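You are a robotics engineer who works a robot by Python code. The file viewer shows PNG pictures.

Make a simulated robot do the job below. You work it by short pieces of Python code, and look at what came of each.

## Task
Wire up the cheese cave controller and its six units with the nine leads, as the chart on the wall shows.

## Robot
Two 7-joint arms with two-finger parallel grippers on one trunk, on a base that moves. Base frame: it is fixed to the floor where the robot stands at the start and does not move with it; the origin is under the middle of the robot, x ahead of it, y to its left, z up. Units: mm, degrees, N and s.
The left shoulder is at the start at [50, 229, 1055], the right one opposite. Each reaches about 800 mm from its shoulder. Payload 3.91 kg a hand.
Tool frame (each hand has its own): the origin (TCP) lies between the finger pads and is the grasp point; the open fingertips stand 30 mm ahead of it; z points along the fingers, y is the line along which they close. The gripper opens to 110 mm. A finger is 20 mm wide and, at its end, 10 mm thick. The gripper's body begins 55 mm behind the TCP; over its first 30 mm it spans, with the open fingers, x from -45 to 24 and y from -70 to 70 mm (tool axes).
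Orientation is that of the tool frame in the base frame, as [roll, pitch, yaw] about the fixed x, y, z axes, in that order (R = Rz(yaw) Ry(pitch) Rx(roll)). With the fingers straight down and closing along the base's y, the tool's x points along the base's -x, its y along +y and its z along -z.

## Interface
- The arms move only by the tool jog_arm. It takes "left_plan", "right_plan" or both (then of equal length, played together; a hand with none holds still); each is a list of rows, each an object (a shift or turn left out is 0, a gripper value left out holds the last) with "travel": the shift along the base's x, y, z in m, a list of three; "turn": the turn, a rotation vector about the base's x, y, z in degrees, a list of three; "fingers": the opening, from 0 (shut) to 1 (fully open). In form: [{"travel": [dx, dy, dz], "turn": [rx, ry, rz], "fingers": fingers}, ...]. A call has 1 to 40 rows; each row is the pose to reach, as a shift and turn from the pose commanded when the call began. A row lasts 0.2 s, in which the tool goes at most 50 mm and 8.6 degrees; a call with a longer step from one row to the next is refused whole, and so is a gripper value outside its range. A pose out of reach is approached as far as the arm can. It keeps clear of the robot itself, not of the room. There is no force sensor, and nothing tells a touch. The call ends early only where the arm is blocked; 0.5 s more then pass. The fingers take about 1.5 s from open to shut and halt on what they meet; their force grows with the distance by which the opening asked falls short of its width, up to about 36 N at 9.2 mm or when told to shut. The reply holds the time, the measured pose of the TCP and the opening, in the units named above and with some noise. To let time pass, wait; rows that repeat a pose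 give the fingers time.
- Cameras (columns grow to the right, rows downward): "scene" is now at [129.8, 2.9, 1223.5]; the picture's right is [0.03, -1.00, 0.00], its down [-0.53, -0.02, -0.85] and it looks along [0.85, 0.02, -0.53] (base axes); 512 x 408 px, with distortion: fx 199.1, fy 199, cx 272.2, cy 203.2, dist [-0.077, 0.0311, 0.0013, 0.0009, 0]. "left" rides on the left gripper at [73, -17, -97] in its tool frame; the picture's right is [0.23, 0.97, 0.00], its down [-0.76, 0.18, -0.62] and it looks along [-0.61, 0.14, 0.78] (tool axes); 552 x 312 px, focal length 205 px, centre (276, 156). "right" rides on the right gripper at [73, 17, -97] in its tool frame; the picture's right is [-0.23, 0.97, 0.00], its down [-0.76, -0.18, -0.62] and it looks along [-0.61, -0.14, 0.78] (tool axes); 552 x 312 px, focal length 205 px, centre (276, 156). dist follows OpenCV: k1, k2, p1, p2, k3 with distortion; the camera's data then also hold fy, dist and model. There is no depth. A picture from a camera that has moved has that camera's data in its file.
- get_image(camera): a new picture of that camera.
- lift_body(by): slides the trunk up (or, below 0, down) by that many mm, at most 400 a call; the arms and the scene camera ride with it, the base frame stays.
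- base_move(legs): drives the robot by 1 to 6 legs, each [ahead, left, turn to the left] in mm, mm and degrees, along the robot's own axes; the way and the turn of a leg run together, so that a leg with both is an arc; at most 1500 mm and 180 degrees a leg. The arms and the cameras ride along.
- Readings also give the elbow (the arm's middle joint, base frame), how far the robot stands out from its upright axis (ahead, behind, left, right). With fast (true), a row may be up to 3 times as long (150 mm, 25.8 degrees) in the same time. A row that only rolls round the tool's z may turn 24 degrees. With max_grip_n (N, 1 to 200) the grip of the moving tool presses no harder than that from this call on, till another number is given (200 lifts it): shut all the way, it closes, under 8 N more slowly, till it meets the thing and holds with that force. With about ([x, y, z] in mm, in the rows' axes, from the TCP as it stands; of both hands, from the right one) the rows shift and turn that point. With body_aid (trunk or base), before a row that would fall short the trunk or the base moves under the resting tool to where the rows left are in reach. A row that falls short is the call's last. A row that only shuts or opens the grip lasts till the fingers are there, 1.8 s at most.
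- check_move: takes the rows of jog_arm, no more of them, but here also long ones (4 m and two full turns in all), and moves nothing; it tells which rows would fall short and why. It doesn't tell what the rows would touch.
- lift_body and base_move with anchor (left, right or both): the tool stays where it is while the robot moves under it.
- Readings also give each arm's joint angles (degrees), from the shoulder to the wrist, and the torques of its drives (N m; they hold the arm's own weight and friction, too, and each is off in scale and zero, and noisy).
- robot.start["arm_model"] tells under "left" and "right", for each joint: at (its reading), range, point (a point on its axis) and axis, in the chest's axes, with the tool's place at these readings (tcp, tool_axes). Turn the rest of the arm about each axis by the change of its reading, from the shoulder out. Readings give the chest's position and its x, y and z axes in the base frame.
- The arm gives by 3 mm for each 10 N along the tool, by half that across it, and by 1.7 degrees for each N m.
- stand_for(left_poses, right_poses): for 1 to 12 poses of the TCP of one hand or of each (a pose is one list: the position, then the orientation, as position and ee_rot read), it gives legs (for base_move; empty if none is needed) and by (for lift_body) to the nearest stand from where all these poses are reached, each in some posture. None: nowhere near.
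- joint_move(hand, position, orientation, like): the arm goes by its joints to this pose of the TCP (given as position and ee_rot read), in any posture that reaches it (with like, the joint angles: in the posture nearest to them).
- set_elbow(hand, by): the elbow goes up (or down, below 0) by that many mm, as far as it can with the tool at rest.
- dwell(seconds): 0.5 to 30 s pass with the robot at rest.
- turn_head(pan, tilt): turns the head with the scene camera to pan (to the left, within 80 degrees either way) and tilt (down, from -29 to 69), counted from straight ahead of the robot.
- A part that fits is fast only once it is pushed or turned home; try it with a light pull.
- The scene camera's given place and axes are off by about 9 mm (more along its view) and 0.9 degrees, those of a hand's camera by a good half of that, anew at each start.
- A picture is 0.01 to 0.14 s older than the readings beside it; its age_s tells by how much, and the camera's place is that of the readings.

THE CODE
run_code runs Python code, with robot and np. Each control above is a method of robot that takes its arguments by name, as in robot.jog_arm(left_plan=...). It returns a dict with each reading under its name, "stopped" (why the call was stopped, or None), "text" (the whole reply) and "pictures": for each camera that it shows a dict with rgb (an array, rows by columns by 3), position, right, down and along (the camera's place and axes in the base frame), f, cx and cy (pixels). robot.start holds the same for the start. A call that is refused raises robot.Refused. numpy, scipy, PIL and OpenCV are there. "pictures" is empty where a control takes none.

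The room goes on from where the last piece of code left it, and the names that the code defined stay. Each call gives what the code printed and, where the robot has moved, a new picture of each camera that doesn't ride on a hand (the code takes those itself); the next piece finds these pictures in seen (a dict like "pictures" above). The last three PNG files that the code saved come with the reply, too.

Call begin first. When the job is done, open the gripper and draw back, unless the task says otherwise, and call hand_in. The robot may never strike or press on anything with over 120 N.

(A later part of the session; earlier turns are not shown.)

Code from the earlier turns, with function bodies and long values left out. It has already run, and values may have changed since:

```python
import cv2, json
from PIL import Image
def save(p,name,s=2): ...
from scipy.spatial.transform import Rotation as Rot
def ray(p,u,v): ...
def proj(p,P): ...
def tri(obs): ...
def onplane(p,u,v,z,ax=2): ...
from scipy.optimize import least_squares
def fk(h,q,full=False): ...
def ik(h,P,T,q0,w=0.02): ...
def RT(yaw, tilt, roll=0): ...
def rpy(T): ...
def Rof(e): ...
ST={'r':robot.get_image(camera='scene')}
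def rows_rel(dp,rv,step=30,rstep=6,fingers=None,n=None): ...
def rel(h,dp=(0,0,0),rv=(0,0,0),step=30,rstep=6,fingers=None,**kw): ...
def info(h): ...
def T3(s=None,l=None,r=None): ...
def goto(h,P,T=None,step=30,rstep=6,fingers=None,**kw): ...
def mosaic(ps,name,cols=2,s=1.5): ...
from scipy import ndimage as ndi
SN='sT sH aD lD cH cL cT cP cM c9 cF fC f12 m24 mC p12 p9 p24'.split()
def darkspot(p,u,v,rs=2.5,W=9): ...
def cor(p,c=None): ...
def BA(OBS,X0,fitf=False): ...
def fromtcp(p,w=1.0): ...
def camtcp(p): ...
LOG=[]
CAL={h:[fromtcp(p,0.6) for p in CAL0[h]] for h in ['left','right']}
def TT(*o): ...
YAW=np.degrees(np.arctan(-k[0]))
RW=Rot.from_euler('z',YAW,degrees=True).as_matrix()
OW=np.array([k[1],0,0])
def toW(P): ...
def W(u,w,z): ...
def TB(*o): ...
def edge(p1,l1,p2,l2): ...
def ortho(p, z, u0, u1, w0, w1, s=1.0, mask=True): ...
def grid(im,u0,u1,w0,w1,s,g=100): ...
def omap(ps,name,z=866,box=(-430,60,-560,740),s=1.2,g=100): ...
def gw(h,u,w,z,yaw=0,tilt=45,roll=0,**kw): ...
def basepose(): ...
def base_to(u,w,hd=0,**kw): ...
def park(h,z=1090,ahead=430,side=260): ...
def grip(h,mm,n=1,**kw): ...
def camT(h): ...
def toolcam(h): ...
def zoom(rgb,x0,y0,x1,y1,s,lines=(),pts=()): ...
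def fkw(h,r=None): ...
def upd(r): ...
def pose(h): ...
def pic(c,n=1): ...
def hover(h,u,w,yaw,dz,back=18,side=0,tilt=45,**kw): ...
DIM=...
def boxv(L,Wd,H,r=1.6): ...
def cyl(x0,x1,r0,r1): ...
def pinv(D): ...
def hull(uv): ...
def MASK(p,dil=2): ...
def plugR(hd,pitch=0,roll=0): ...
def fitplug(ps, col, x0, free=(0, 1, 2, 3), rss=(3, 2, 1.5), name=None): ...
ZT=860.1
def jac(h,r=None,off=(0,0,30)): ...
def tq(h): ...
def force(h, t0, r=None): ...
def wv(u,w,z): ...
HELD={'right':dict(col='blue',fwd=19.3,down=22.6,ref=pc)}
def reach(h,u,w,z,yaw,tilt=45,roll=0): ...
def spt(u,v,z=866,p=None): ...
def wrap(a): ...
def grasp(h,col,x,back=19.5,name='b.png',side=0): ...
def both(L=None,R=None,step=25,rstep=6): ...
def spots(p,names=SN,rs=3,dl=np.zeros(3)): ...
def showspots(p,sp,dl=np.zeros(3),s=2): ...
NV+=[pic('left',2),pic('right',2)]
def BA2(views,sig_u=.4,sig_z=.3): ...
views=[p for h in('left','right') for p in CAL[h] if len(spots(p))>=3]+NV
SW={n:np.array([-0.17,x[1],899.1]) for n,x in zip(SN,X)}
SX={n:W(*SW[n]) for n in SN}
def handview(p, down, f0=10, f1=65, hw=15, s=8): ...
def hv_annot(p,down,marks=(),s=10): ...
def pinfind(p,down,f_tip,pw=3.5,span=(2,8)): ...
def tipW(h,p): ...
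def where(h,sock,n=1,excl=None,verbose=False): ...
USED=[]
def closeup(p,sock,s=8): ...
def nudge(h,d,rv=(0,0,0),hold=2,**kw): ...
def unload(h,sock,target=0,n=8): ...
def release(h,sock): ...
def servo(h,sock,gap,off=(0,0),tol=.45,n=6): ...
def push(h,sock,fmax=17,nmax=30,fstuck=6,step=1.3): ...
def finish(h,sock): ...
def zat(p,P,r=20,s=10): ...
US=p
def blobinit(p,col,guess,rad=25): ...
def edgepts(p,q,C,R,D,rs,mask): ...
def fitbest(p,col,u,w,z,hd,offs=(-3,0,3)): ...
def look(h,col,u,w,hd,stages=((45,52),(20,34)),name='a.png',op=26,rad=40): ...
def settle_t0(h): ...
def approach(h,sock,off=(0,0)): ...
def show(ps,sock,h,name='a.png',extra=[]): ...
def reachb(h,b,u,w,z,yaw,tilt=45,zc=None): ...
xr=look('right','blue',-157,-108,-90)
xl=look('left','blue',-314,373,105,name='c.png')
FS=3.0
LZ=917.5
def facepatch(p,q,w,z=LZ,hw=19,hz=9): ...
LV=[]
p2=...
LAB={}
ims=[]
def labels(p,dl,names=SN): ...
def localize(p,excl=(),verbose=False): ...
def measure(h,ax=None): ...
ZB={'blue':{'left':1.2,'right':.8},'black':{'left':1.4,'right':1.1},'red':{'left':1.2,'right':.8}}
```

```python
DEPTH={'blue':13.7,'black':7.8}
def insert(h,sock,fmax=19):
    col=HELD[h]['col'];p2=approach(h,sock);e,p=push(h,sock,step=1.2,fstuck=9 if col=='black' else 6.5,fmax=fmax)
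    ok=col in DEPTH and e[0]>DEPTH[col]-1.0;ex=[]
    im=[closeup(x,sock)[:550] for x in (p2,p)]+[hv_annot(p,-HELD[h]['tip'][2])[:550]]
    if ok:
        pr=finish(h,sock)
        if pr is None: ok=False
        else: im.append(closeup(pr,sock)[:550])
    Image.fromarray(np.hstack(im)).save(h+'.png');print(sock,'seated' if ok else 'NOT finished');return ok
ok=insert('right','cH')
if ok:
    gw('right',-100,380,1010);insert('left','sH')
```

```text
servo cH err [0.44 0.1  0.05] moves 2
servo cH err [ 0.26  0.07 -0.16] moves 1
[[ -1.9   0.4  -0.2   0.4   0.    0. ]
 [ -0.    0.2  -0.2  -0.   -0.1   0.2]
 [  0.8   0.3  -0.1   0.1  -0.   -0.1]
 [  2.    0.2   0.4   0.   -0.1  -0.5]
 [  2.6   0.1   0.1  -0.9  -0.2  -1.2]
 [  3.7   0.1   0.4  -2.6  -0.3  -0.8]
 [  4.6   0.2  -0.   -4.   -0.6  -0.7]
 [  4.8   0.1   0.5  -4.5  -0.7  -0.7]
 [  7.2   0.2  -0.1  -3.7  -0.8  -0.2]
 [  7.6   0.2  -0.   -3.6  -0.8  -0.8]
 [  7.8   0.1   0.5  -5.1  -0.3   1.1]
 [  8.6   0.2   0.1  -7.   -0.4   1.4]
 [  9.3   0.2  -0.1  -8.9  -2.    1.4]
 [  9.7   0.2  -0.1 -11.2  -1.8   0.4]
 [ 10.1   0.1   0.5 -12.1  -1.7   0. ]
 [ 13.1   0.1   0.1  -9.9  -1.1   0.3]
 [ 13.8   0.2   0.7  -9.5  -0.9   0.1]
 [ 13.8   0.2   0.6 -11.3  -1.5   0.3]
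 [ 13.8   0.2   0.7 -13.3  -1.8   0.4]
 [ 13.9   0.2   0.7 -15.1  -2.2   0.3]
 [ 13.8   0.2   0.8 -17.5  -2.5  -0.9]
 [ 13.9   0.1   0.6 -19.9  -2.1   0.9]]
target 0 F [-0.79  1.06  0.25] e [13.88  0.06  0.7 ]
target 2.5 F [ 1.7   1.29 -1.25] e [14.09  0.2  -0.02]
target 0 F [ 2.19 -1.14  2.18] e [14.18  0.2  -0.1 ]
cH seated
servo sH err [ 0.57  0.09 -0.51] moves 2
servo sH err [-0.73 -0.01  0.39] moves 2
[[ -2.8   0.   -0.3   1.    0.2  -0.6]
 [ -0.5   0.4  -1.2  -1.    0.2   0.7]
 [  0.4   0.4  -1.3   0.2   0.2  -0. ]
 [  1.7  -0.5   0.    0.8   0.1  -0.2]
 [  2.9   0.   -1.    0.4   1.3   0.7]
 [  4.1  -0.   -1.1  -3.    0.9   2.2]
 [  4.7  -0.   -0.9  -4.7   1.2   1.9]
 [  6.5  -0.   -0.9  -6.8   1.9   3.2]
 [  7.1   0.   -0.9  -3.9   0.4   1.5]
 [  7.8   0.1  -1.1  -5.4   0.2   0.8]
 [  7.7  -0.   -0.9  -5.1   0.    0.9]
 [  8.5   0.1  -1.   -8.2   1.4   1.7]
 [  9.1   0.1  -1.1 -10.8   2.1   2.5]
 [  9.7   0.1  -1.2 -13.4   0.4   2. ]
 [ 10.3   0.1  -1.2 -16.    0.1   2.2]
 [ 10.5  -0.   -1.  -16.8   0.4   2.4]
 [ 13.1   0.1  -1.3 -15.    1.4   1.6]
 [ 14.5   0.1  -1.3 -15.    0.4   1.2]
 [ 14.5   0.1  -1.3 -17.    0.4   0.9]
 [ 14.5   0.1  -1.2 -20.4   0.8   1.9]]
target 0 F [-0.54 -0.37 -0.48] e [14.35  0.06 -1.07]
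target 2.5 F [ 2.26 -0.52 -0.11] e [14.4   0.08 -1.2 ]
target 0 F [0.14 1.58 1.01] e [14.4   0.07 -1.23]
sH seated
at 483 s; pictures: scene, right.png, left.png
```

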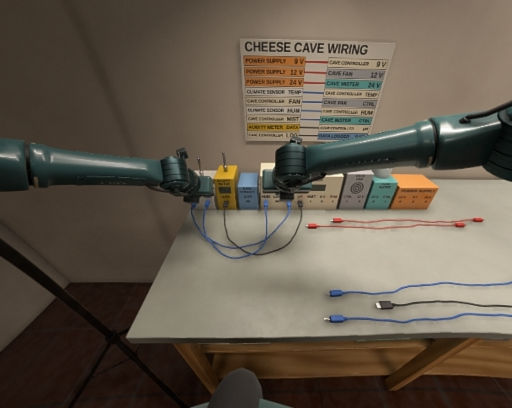

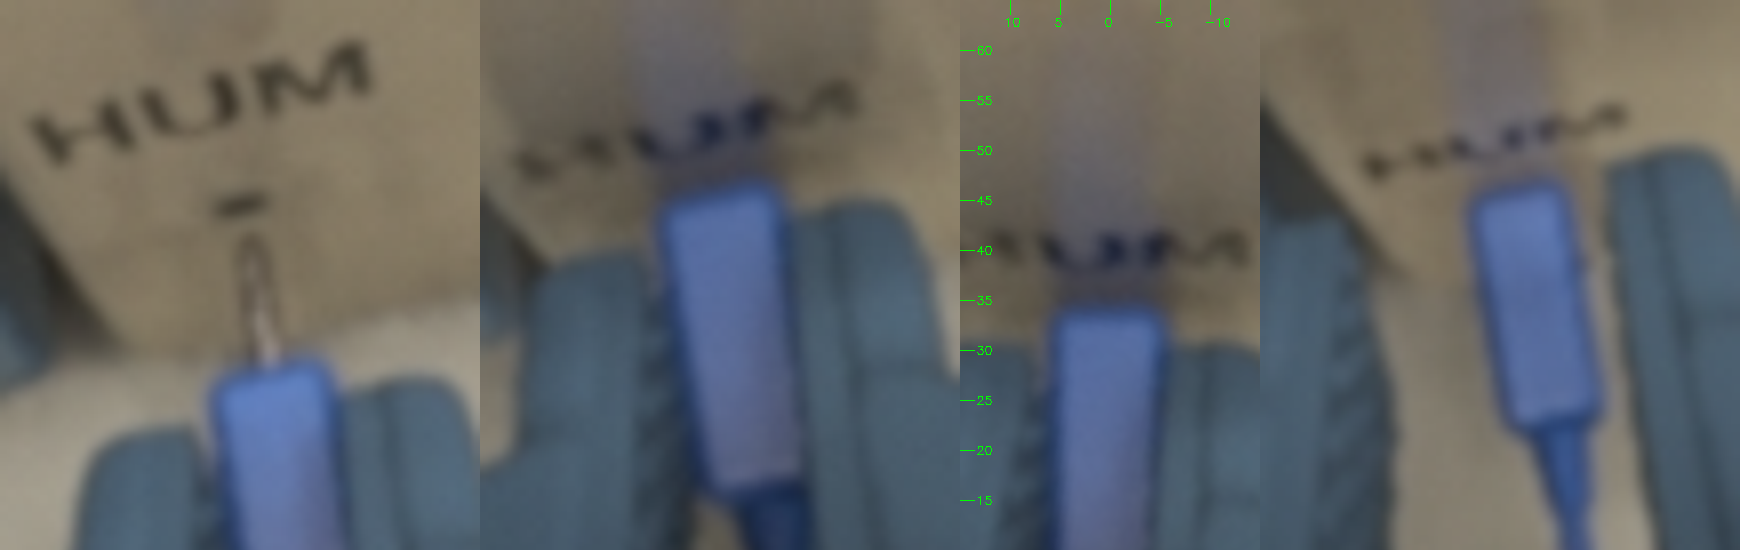

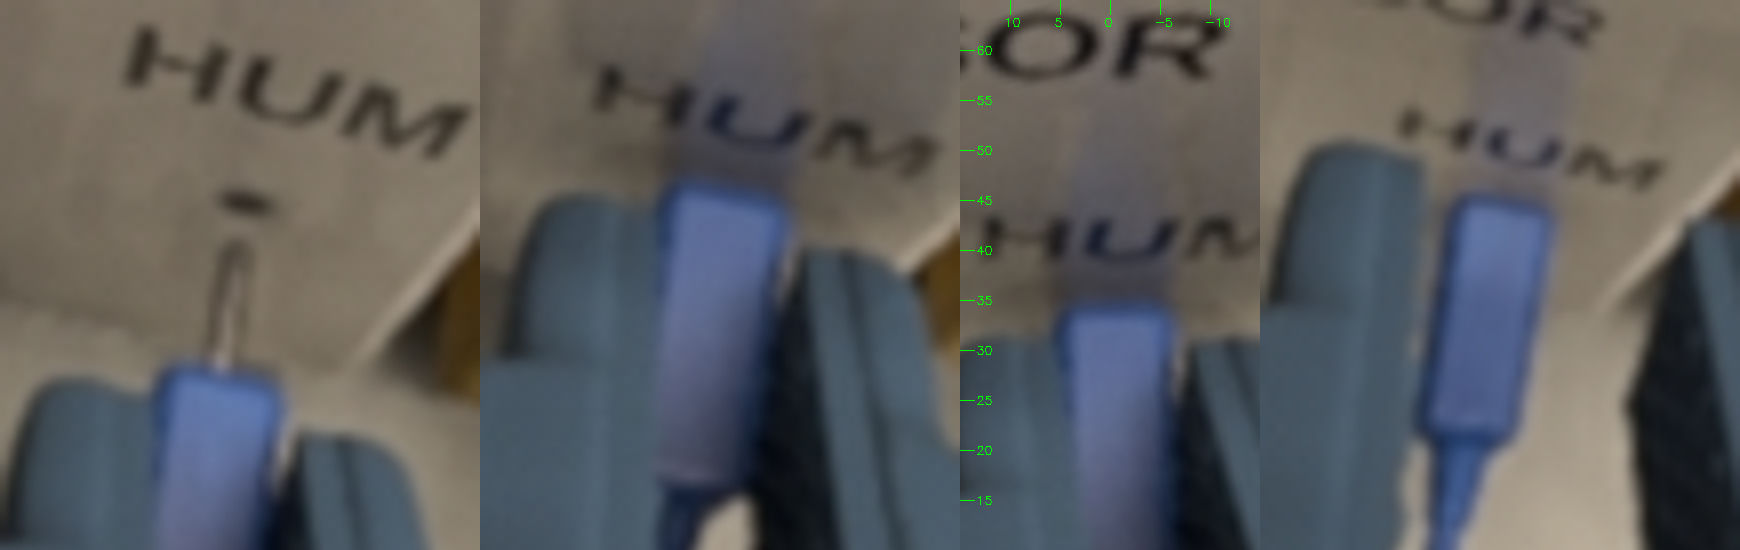

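```python
both((-200,640,1080),(-200,250,1080))
base_to(-830,-100)
hover('right',-352,-348,-90,130,50);info('right')
xr=look('right','black',-352,-348,-90,op=28)
grasp('right','black',xr)
gw('right',-335,-320,935,-40,step=15)
hover('left',-353,155,90,130,50);info('left')
xl=look('left','black',-353,155,90,name='c.png',op=28);info('left')
```

```text
base [-828.71  -99.74 1155.1     0.46]
right [749.5, -319.0, 1018.3] [179.9, -44.9, -86.3] open 20.9 q [114.4, 16.8, -124.0, 91.1, -84.8, 105.9, 153.7]
[-352.13 -351.02  864.7   -89.89] [49] 0.13
[-349.96 -341.47  864.7  -108.27] [14] 0.42
touch at 887.7 F [-0.02  0.07  2.52] steps 7
plug from TCP (fwd,left,up) [ 19.44   0.6  -23.83] hd -0.0
opening 15.7 F [ 0.31 -0.42 -0.2 ] z 887.4
left [723.5, 80.7, 1021.6] [-180.0, -44.9, 94.0] open 20.7 q [113.5, 16.7, -122.4, 90.1, -86.0, 107.0, 152.8]
[-348.1   125.    864.7    91.39] [24] 0.4
plug not found
left [730.0, 68.5, 911.0] [179.9, -45.0, 95.0] open 27.9 q [100.2, 11.3, -126.1, 82.9, -91.6, 99.9, 158.2]
at 512 s; pictures: scene, a.png, b.png, c.png
```

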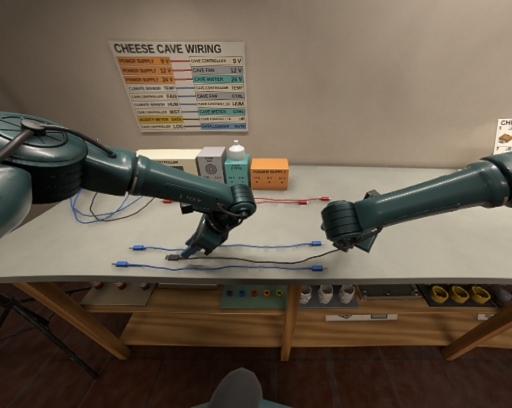

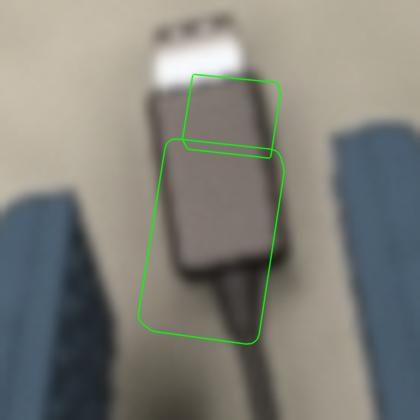

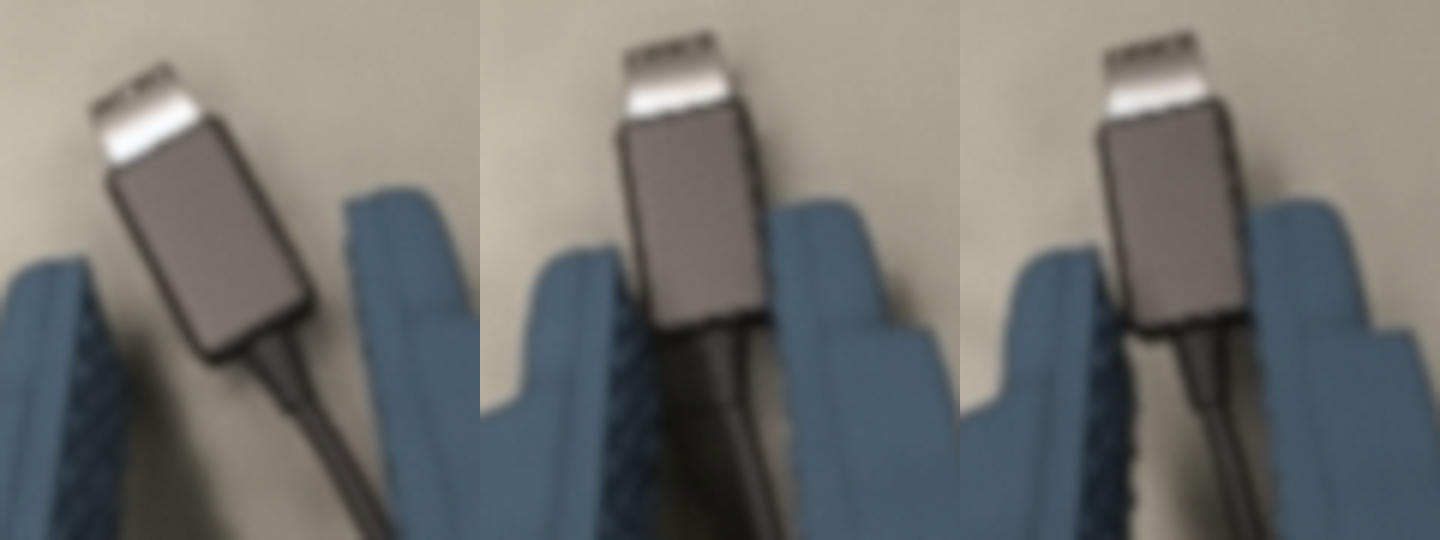

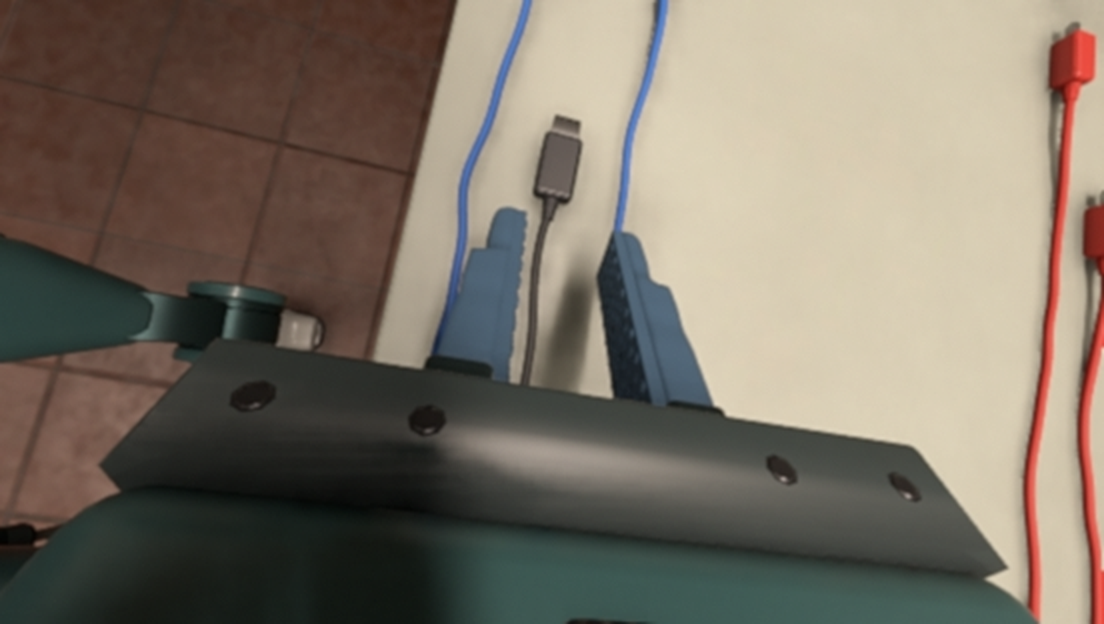

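```python
def findplug(p,col,u,w,hd,rad):
    z=ZT+DIM[col]['H']/2+.4;c=[fitbest(p,col,u,w,z,hd,(-3,0,3))]
    good=lambda r:r[1][0]>=34 and r[2]<.2
    if not good(c[0]) or rad>20:
        b=blobinit(p,col,(u,w,z),rad)
        if b is not None: c.append(fitbest(p,col,*b[0],z,hd+wrap(2*(b[1]-hd))/2))
    if not any(good(r) for r in c):
        a=np.radians(hd)
        for s in (-3,0,3): c.append(fitbest(p,col,u-s*np.sin(a),w+s*np.cos(a),z,hd,(-12,-8,-4,0,4,8,12)))
    r=max(c,key=lambda r:r[1][0]-60*r[2]);return r,good(r)
def look(h,col,u,w,hd,stages=((45,52),(20,36)),name='a.png',op=26,rad=40):
    if abs(ST['r'][h+'_opening']-op)>2: grip(h,op)
    for dz,back in stages:
        hover(h,u,w,hd,dz,back);p=pic(h,2)
        (x,n,e),ok=findplug(p,col,u,w,hd,rad);print(x[:4],n,round(e,2))
        if not ok: save(p,name);raise Exception('plug not found')
        u,w,hd=x[0],x[1],x[3];rad=15
    x,n,e=fitplug([p],col,x[:4],free=(0,1,3),rss=(1.5,),name=name)
    return x[:4]
hover('left',-353,155,90,110,50)
def putdown(h,u,w,hd):
    hover(h,u,w,hd,15,HELD[h]['fwd']);hover(h,u,w,hd,2,HELD[h]['fwd'],step=10);t0=tq(h)
    for k in range(6):
        rel(h,[0,0,-.8])
        if force(h,t0)[2]>1: break
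    grip(h,DIM[HELD[h]['col']]['Wd']+12);rel(h,[0,0,25],step=12);HELD[h]=None
HELD['right']['fwd']=30
putdown('right',-350,-348,-88)
xr=look('right','black',-350,-348,-88,op=28)
```

```text
[-349.13 -348.63  864.7   -88.36] [49] 0.13
[-348.82 -348.96  864.7   -88.21] [57] 0.15
at 522 s; pictures: scene, a.png
```

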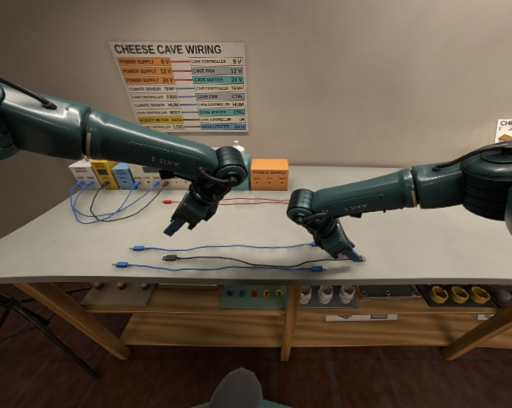

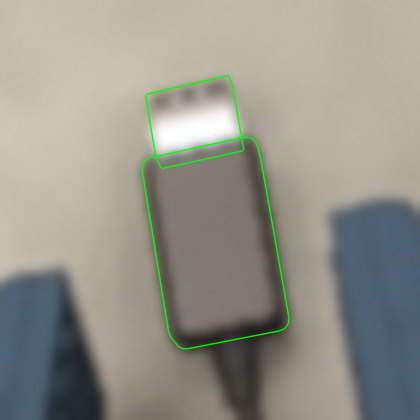

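```python
grasp('right','black',xr,back=20,name='a.png')
gw('right',-335,-320,935,-40,step=15)
xl=look('left','black',-353,158,92,name='c.png',op=28)
grasp('left','black',xl,back=20.5)
```

```text
touch at 888.6 F [-0.19  0.5   2.66] steps 3
plug from TCP (fwd,left,up) [ 19.5    0.34 -24.3 ] hd -0.1
opening 15.9 F [ 0.47 -0.15 -0.11] z 889.4
[-352.78  155.64  864.7    90.39] [47] 0.11
[-352.9   155.39  864.7    90.3 ] [60] 0.09
touch at 890.2 F [-0.07 -1.08  0.73] steps 2
plug from TCP (fwd,left,up) [ 20.65  -0.95 -24.7 ] hd 0.4
opening 15.7 F [ 0.59  0.31 -0.34] z 891.6
at 535 s; pictures: scene, a.png, c.png, b.png
```

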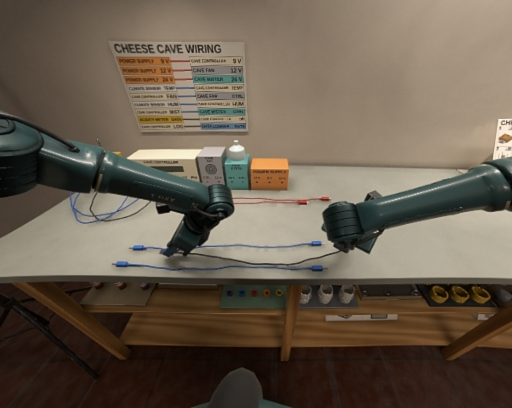

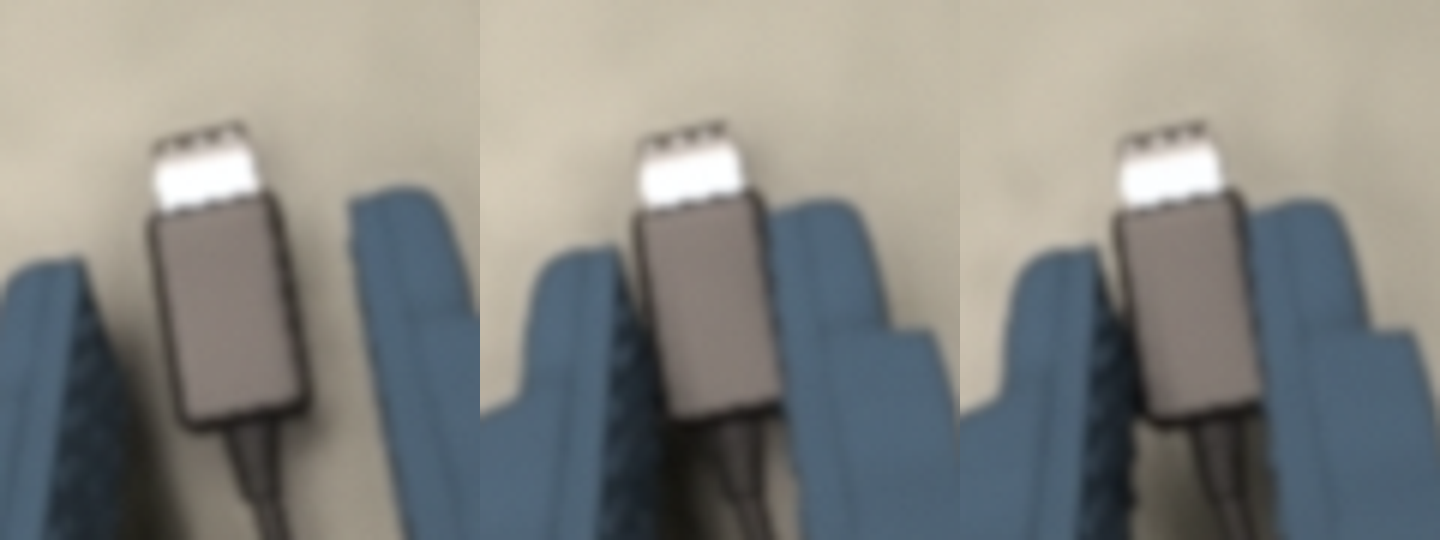

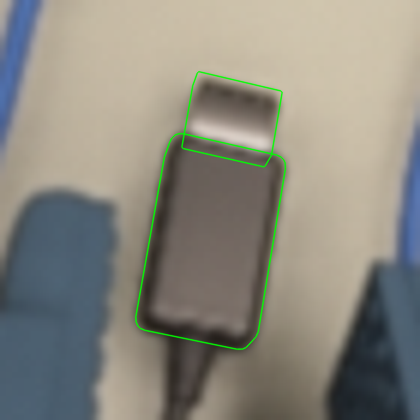

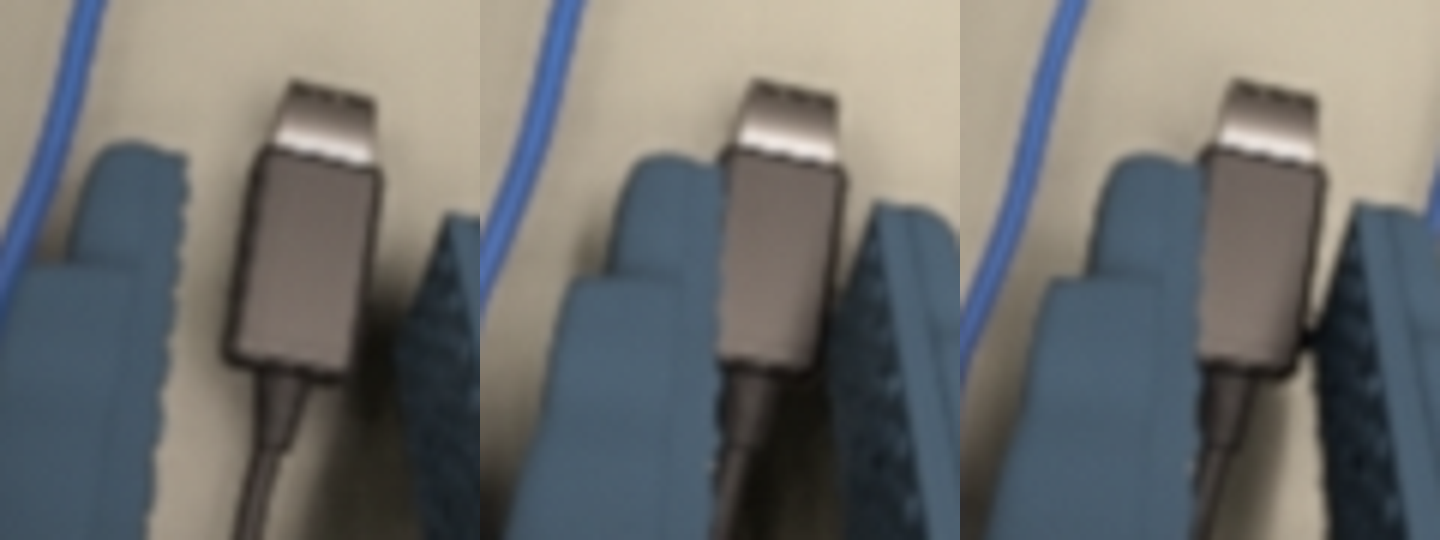

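```python
def grasp(h,col,x,back=20,name='b.png',side=0):
    for k in range(2): hover(h,x[0],x[1],x[3],4.0 if k==0 else 1.5,back,side,step=12)
    upd(robot.dwell(seconds=.5));t0=tq(h);F=np.zeros(3)
    for k in range(9):
        nudge(h,[0,0,-.8],hold=1);F=force(h,t0)
        if F[2]>1.6: break
    zc=pose(h)[0][2];print('touch at',round(zc,1),'F',F,'steps',k+1)
    nudge(h,[0,0,F[2]*.3+.6]);pa=pic(h,2)
    xa,n,e=fitplug([pa],col,[x[0],x[1],zc-28.1+DIM[col]['H']/2+.4,x[3]],free=(0,1,3),rss=(3,2,1.5))
    P,T=pose(h);d=Rot.from_euler('z',-(YAW+x[3]),degrees=True).apply(W(*xa[:3])-P);print('plug from TCP (fwd,left,up)',d,'hd',round(xa[3]-x[3],1))
    grip(h,0);P2,T2=pose(h);pb=pic(h,2);print('opening',ST['r'][h+'_opening'],'F',force(h,t0),'z',round(P2[2],1))
    HELD[h]=dict(col=col,fwd=d[0],down=(P2[2]+P[2])/2-xa[2],ref=pb,zc=zc)
    rel(h,[0,0,25],step=12);pc=pic(h,2)
    cx=285 if h=='right' else 272
    mosaic([zoom(p['rgb'],cx-40,80,cx+40,170,5) for p in (pa,pb,pc)],name,3,1)
putdown('left',xl[0],xl[1],xl[3])
xl=look('left','black',*xl[[0,1,3]],name='c.png',op=28,stages=((20,36),),rad=15)
grasp('left','black',xl,back=20.5)
```

```text
[-353.84  155.96  864.7    90.11] [54] 0.09
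touch at 888.5 F [-0.34  0.67  2.21] steps 5
plug from TCP (fwd,left,up) [ 20.24  -0.39 -23.16] hd 0.1
opening 15.9 F [0.72 0.12 1.41] z 889.2
at 547 s; pictures: scene, c.png, b.png
```

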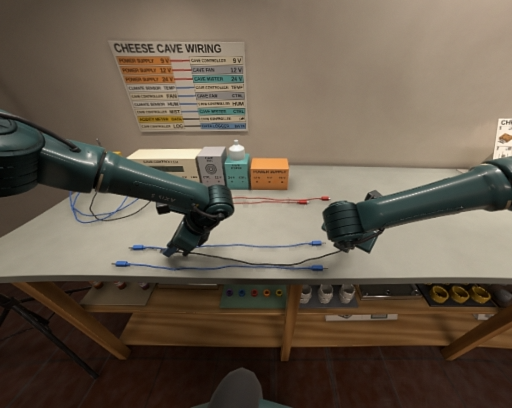

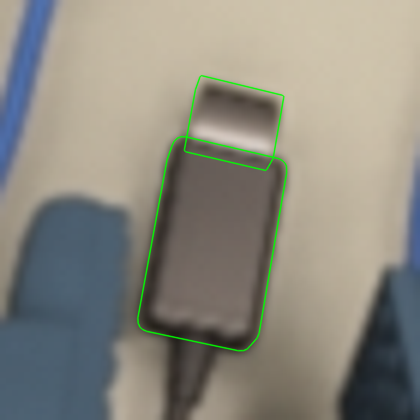

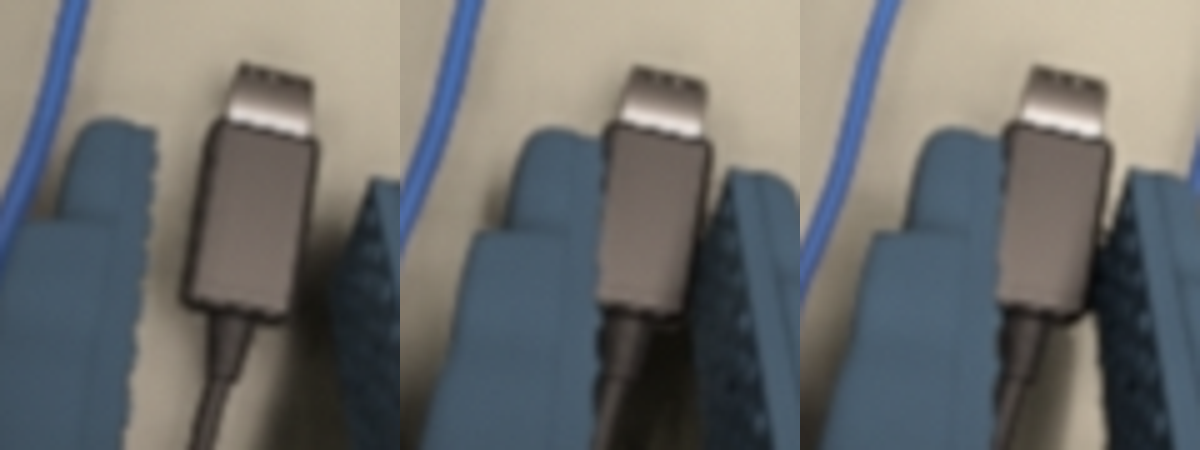

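```python
both((-330,80,1000,45),(-330,-290,1000,-15))
both((-350,40,1120),(-350,-240,1120))
base_to(-700,420)
both((-140,600,1030),(-140,390,1030))
both((-110,590,990),(-95,390.4,950))
ZB['black']['left']=1.0
mosaic([measure('left'),measure('right')],'a.png',2,1.2)
```

```text
base [-705.75  428.2  1154.6     0.73]
left fwd 20.2 tip [ 42.81  -0.75 -24.66] width 15.375
right fwd 19.5 tip [ 42.69  -0.12 -25.41] width 12.375
at 559 s; pictures: scene, a.png
```

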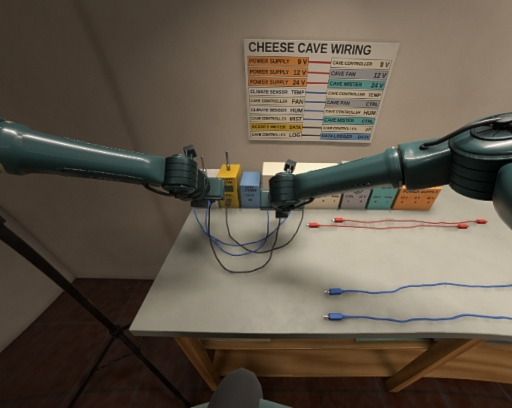

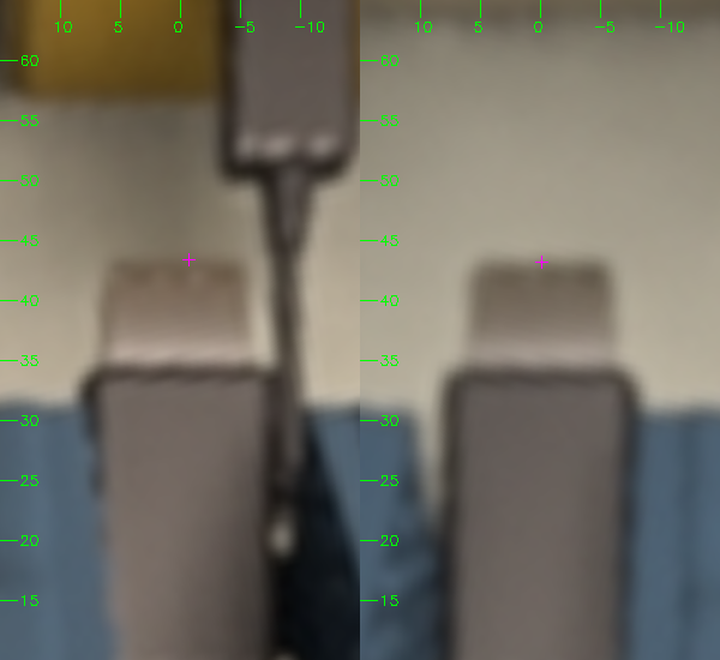

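```python
ok=insert('right','cL',21)
if ok:
    gw('right',-90,370,1020);gw('right',-140,250,1040)
    gw('left',-100,491,990);gw('left',-92,491.3,948)
    Image.fromarray(measure('left')).save('a.png')
```

```text
servo cL err [ 0.37 -0.12  1.32] moves 3
servo cL err [ 0.18 -0.14  0.21] moves 3
[[ -1.6  -0.4   0.3   0.7  -0.1  -0.3]
 [ -0.7  -0.2   0.6   0.5  -0.2   0.5]
 [ -0.1  -0.4   0.6  -0.8  -0.3   0.6]
 [  0.5  -0.3   0.6  -2.1  -0.5   0.4]
 [  1.4  -0.2   0.6  -3.5  -0.1   1.8]
 [  2.1  -0.    0.4  -4.7  -0.3   0.1]
 [  2.8  -0.1   0.6  -6.4  -0.1   0.2]
 [  3.   -0.1   0.6  -6.9  -0.4  -0.1]
 [  3.6  -0.1   0.6  -8.4  -0.7   0.2]
 [  4.3   0.    0.6 -10.   -2.    0. ]
 [  6.3   0.1   0.5 -11.1  -1.4   1. ]
 [  7.5   0.1   0.5  -9.9  -0.9   0.4]
 [  8.6   0.1   0.6  -9.4  -0.9   0.1]
 [  8.6   0.2   0.5 -10.9  -1.1   0.1]
 [  8.7   0.2   0.5 -13.3  -1.7   0.3]
 [  8.7   0.1   0.5 -15.5  -1.9   0.2]
 [  8.8   0.2   0.5 -18.4  -2.4   0.7]
 [  8.8   0.3   0.2 -20.7  -1.9   1.2]
 [  8.8   0.1   0.5 -24.7  -3.3   1.3]]
target 0 F [-0.75  2.08  0.29] e [8.71 0.25 0.49]
target 2.5 F [ 2.71 -0.33  0.31] e [ 8.69 -0.02  0.58]
target 0 F [-0.95 -0.73  0.34] e [8.66 0.04 0.65]
cL seated
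left fwd 20.2 tip [ 42.69   0.38 -24.66] width 12.375
at 596 s; pictures: scene, right.png, a.png
```

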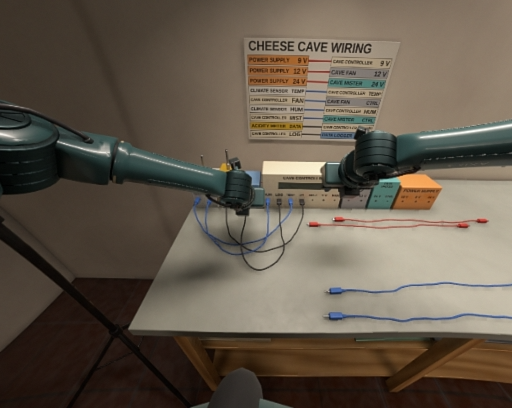

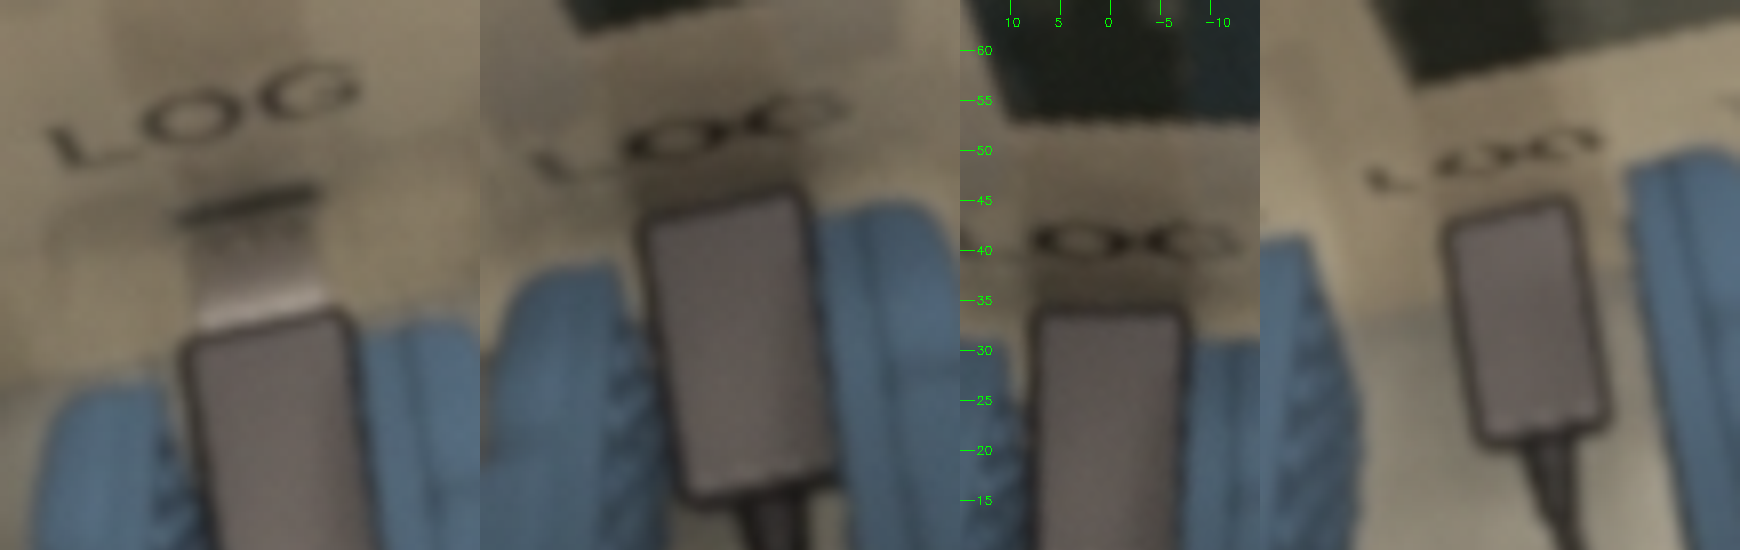

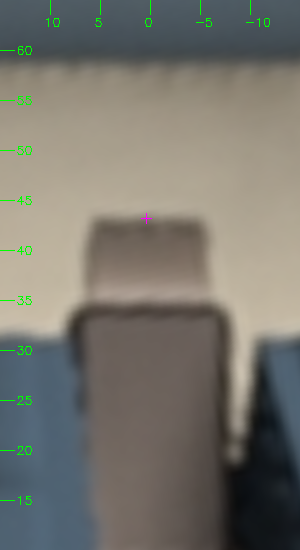

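```python
ok=insert('left','lD',21)
if ok:
    gw('left',-70,500,1010);both((-200,640,1080),(-200,200,1080))
```

```text
servo lD err [ 0.44  0.5  -0.26] moves 2
servo lD err [0.47 0.29 0.27] moves 4
no landmarks seen
[[ -2.6   0.2   0.5   0.    0.1  -0.3]
 [ -1.    0.7   1.2   0.3   0.5   0.4]
 [ -0.2   0.7   1.1   0.3   0.3   1.5]
 [  0.3   0.7   1.   -2.3   0.4   2.4]
 [  1.3   0.    0.7  -3.6   0.6   1.5]
 [  1.6   0.2   1.   -4.7   0.4   1.3]
 [  2.1  -0.1   0.6  -7.4   1.4   2.3]
 [  3.   -0.1   0.9  -8.7   1.3   2.6]
 [  3.   -0.1   0.9 -10.1   0.4   1.6]
 [  4.    0.    1.2 -14.    1.9   3.7]
 [  5.6   1.4   1.1 -15.4   0.8   2.5]
 [  7.3  -0.2   0.8 -11.7   0.5   2.4]
 [  7.4   0.    1.1 -12.3   0.2   1.6]
 [  8.6  -0.3   0.6 -13.6  -0.2   1.3]
 [  8.4   0.    1.  -17.1   0.7   1.7]
 [  8.5  -0.1   0.9 -22.1   1.9   3.8]]
target 0 F [ 0.83 -1.78 -0.19] e [8.17 0.54 1.96]
no landmarks seen
target 2.5 F [0.54 1.37 1.92] e [9.26 1.84 1.63]
no landmarks seen
target 0 F [-0.26  0.82  0.47] e [9.72 2.67 2.08]
lD seated
at 629 s; pictures: scene, left.png
```

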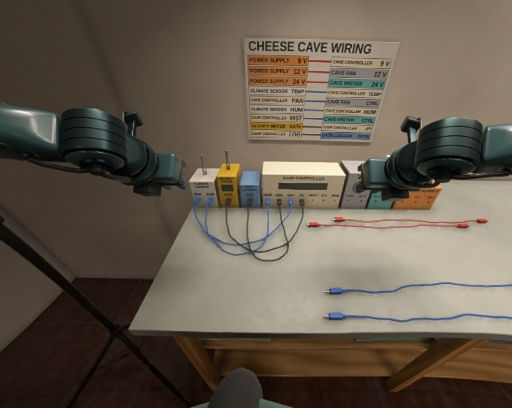

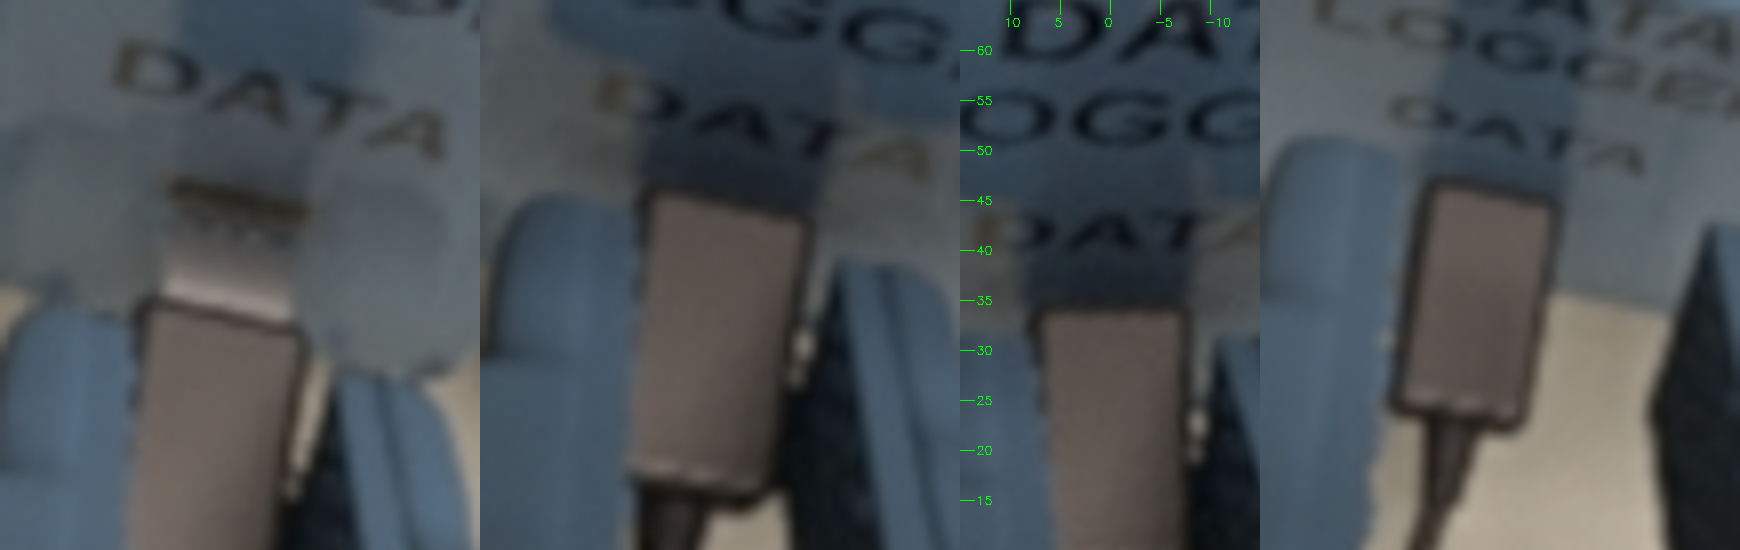

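```python
DL={'left':np.zeros(3),'right':np.zeros(3)}
def localize(p,excl=(),verbose=False,d0=None):
    d0=np.zeros(3) if d0 is None else d0;dl=d0.copy();q=cor(p);sp={};sd=None
    for it,rs in enumerate((3,1.5)):
        sp=spots(p,[n for n in SN if n not in excl],rs,dl);lb=labels(p,dl)
        O=[(SX[n],uv,.1) for n,uv in sp.items()]+[(W(-.17,SW[n][1],LZ),uv,.2) for n,uv in lb.items()]
        if len(O)==0: print('no landmarks seen');break
        XX=np.array([o[0] for o in O]);UV=np.array([o[1] for o in O]);sg=np.array([o[2] for o in O])[:,None]
        f=lambda x: np.r_[np.ravel((proj(q,XX+x)-UV)/sg),(x-d0)/.8]
        s=least_squares(f,dl,loss='soft_l1',f_scale=1.5);s=least_squares(f,s.x,loss='cauchy',f_scale=1.5);dl=s.x
        sd=np.sqrt(np.diag(np.linalg.inv(s.jac.T@s.jac)))
    if verbose: print('loc',list(sp),list(lb),'shift',-dl@RW,'sd',sd)
    p2=dict(p);p2['position']=p['position']-dl;p2['tcp']=p['tcp']-dl;p2['dl']=dl;p2['sd']=sd
    return p2,sp,sd
def where(h,sock,n=1,excl=None,verbose=False):
    p=pic(h,n);ex=list(USED)+([sock] if excl is None and (tipW(h,p)[0]>-9) else [])
    p2,sp,sd=localize(p,ex,verbose,DL[h]);DL[h]=.5*DL[h]+.5*p2['dl'];return tipW(h,p2)-SW[sock],p2
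ps=[localize(p,['sT','cT'])[0] for p in (NV[1],NV[3],NV[5],LOG[0],CAL['left'][5],CAL['left'][6],CAL['left'][7])]
DIM['red'].update(L=28,Wd=12,H=11,pin=9.5)
print(fitplug(ps,'red',[-93,281,866,90],free=(0,1,2,3,6,7,8),rss=(3,2,1.5),name='a.png'))
base_to(-690,-150)
```

```text
(array([-92.53, 280.09, 866.47,  90.11,   0.  ,   0.  ,  27.44,  12.77,  10.73]), [35, 56, 54, 33, 32, 30, 30], np.float64(0.14111862777795586))
base [-686.69 -146.28 1154.6     0.72]
at 635 s; pictures: scene, a.png
```

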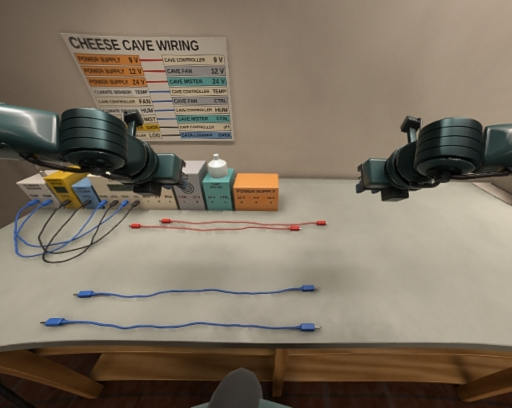

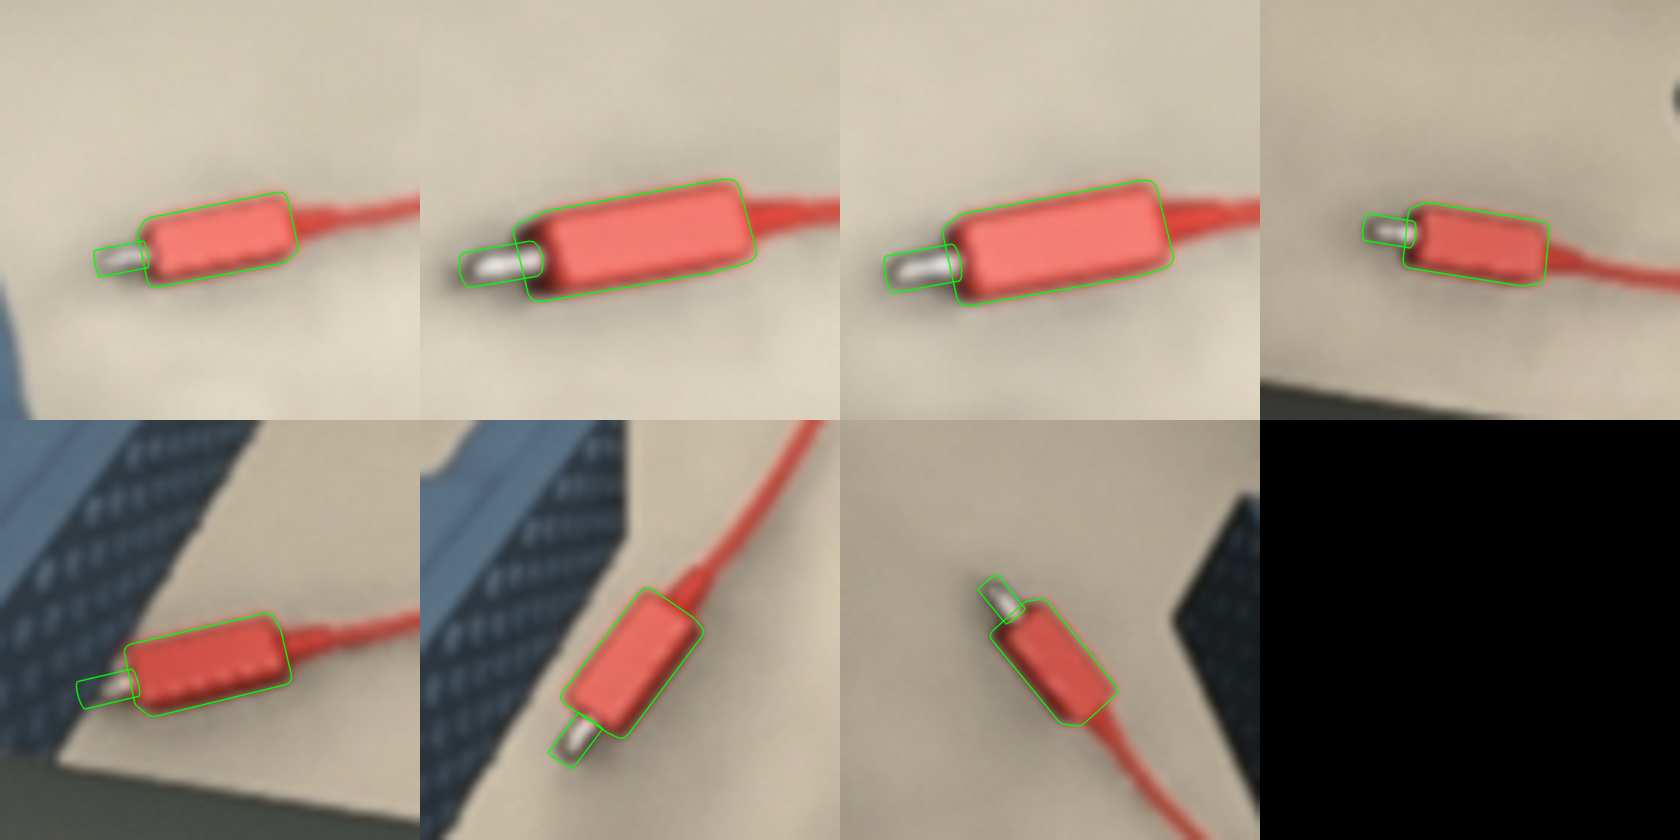

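```python
DIM['red'].update(L=27.2,Wd=12.6,H=11.6,pin=9.5,pw=5.5,ph=5.5)
gw('right',-120,-380,1030,-90)
xr=look('right','red',-63,-321,-90,stages=((45,20),(18,30)),rad=15);info('right')
grasp('right','red',xr)
```

```text
goto off by [-0.66 -3.58  3.12]
['right hand out of reach, approached as far as the arm can: row 5 (row 5: the arm is stretched; short by 3.0 mm and 0.0 degrees)', "right joints allow a turn about the tool's z of: [60.0, -290.0]"]
[ -64.74 -323.44  866.3   -90.13] [43] 0.08
goto off by [-0.22 -7.42 24.75]
['right hand out of reach, approached as far as the arm can: row 1 (row 1: joint 4 at its end (1 is at the shoulder); short by 9.0 mm and 0.0 degrees)', "right joints allow a turn about the tool's z of: [60.0, -290.0]"]
[ -64.12 -322.05  866.3   -90.33] [44] 0.1
right [1034.1, -304.1, 932.4] [-179.7, -44.8, -86.6] open 25.7 q [81.7, -18.6, -117.5, 1.1, -107.3, 98.1, 110.7]
goto off by [-3.79 -0.53 19.  ]
['right hand out of reach, approached as far as the arm can: row 3 (row 3: joint 4 at its end (1 is at the shoulder); short by 11.0 mm and 0.0 degrees)', "right joints allow a turn about the tool's z of: [60.0, -290.0]"]
goto off by [-5.17  0.47 18.24]
['right hand out of reach, approached as far as the arm can: row 1 (row 1: joint 4 at its end (1 is at the shoulder); short by 8.0 mm and 0.0 degrees)', "right joints allow a turn about the tool's z of: [60.0, -290.0]"]
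touch at 902.3 F [ 0.21 -0.7  -0.94] steps 9
plug from TCP (fwd,left,up) [ 19.71   3.58 -20.33] hd 1.2
opening 0.0 F [ 0.24 -0.31 -0.19] z 900.7
at 651 s; pictures: scene, a.png, b.png
```

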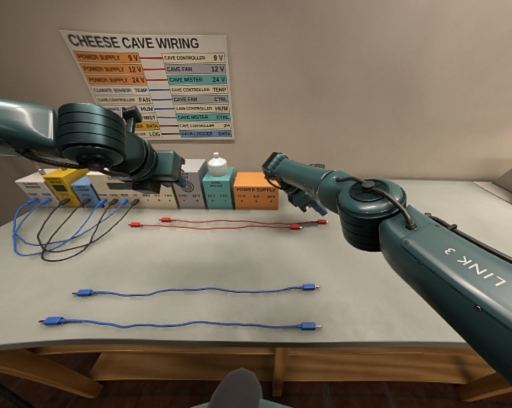

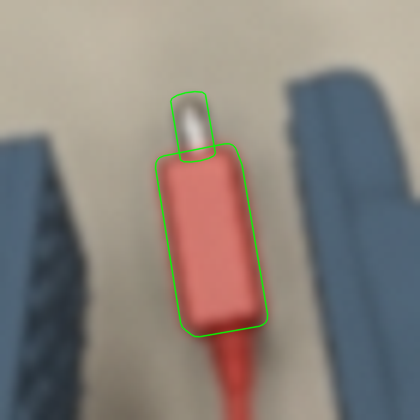

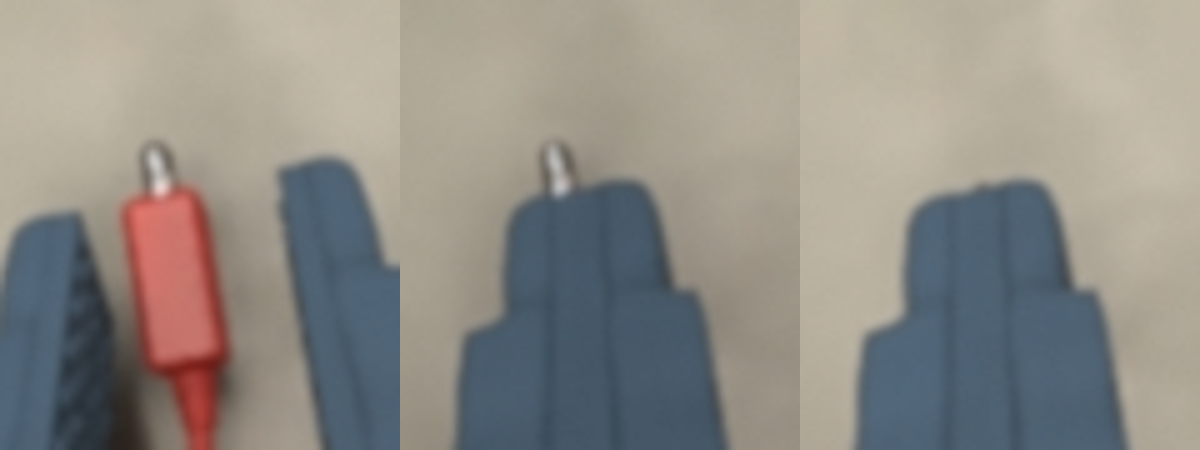

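```python
def goto(h,P,T=None,step=30,rstep=6,fingers=None,soft=False,**kw):
    p,t=pose(h)
    rv=np.zeros(3) if T is None else Rot.from_matrix(T@t.T).as_rotvec(degrees=True)
    r=rel(h,np.array(P,float)-p,rv,step,rstep,fingers,**kw)
    p,t=pose(h);e=np.linalg.norm(p-P)
    if e>6 or r.get('stopped'):
        msg='goto off by %s %s'%((p-P)@RW,[l for l in r['text'].split('\n') if not l.startswith(('left','right_','right j','chest','head','stands','robot x','trunk','t:')) or 'reach' in l])
        if soft: print(msg)
        else: raise Exception(msg)
    return r
HELD['right']=None
gw('right',-110,-380,990,-90,soft=True)
gw('left',-280,100,1080)
base_to(-660,-10,anchor='right');info('right')
xr=look('right','red',-64,-322,-90,stages=((18,30),),rad=15);info('right')
grasp('right','red',xr)
```

```text
base [-661.97  -10.18 1155.2     0.01]
right [994.7, -387.7, 990.5] [-179.7, -44.8, -86.7] open 0.0 q [103.1, 35.9, -117.5, 77.8, -110.1, 101.8, 129.0]
[ -66.62 -321.    866.3   -90.39] [51] 0.12
right [1039.0, -295.6, 908.0] [-179.8, -44.8, -86.7] open 26.1 q [89.2, 14.6, -115.8, 51.4, -109.8, 97.0, 128.8]
touch at 887.9 F [-1.94  1.04  4.38] steps 6
plug from TCP (fwd,left,up) [ 20.19  -0.29 -22.31] hd 0.2
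opening 11.8 F [-0.07  0.36  0.63] z 888.1
at 667 s; pictures: scene, a.png, b.png
```

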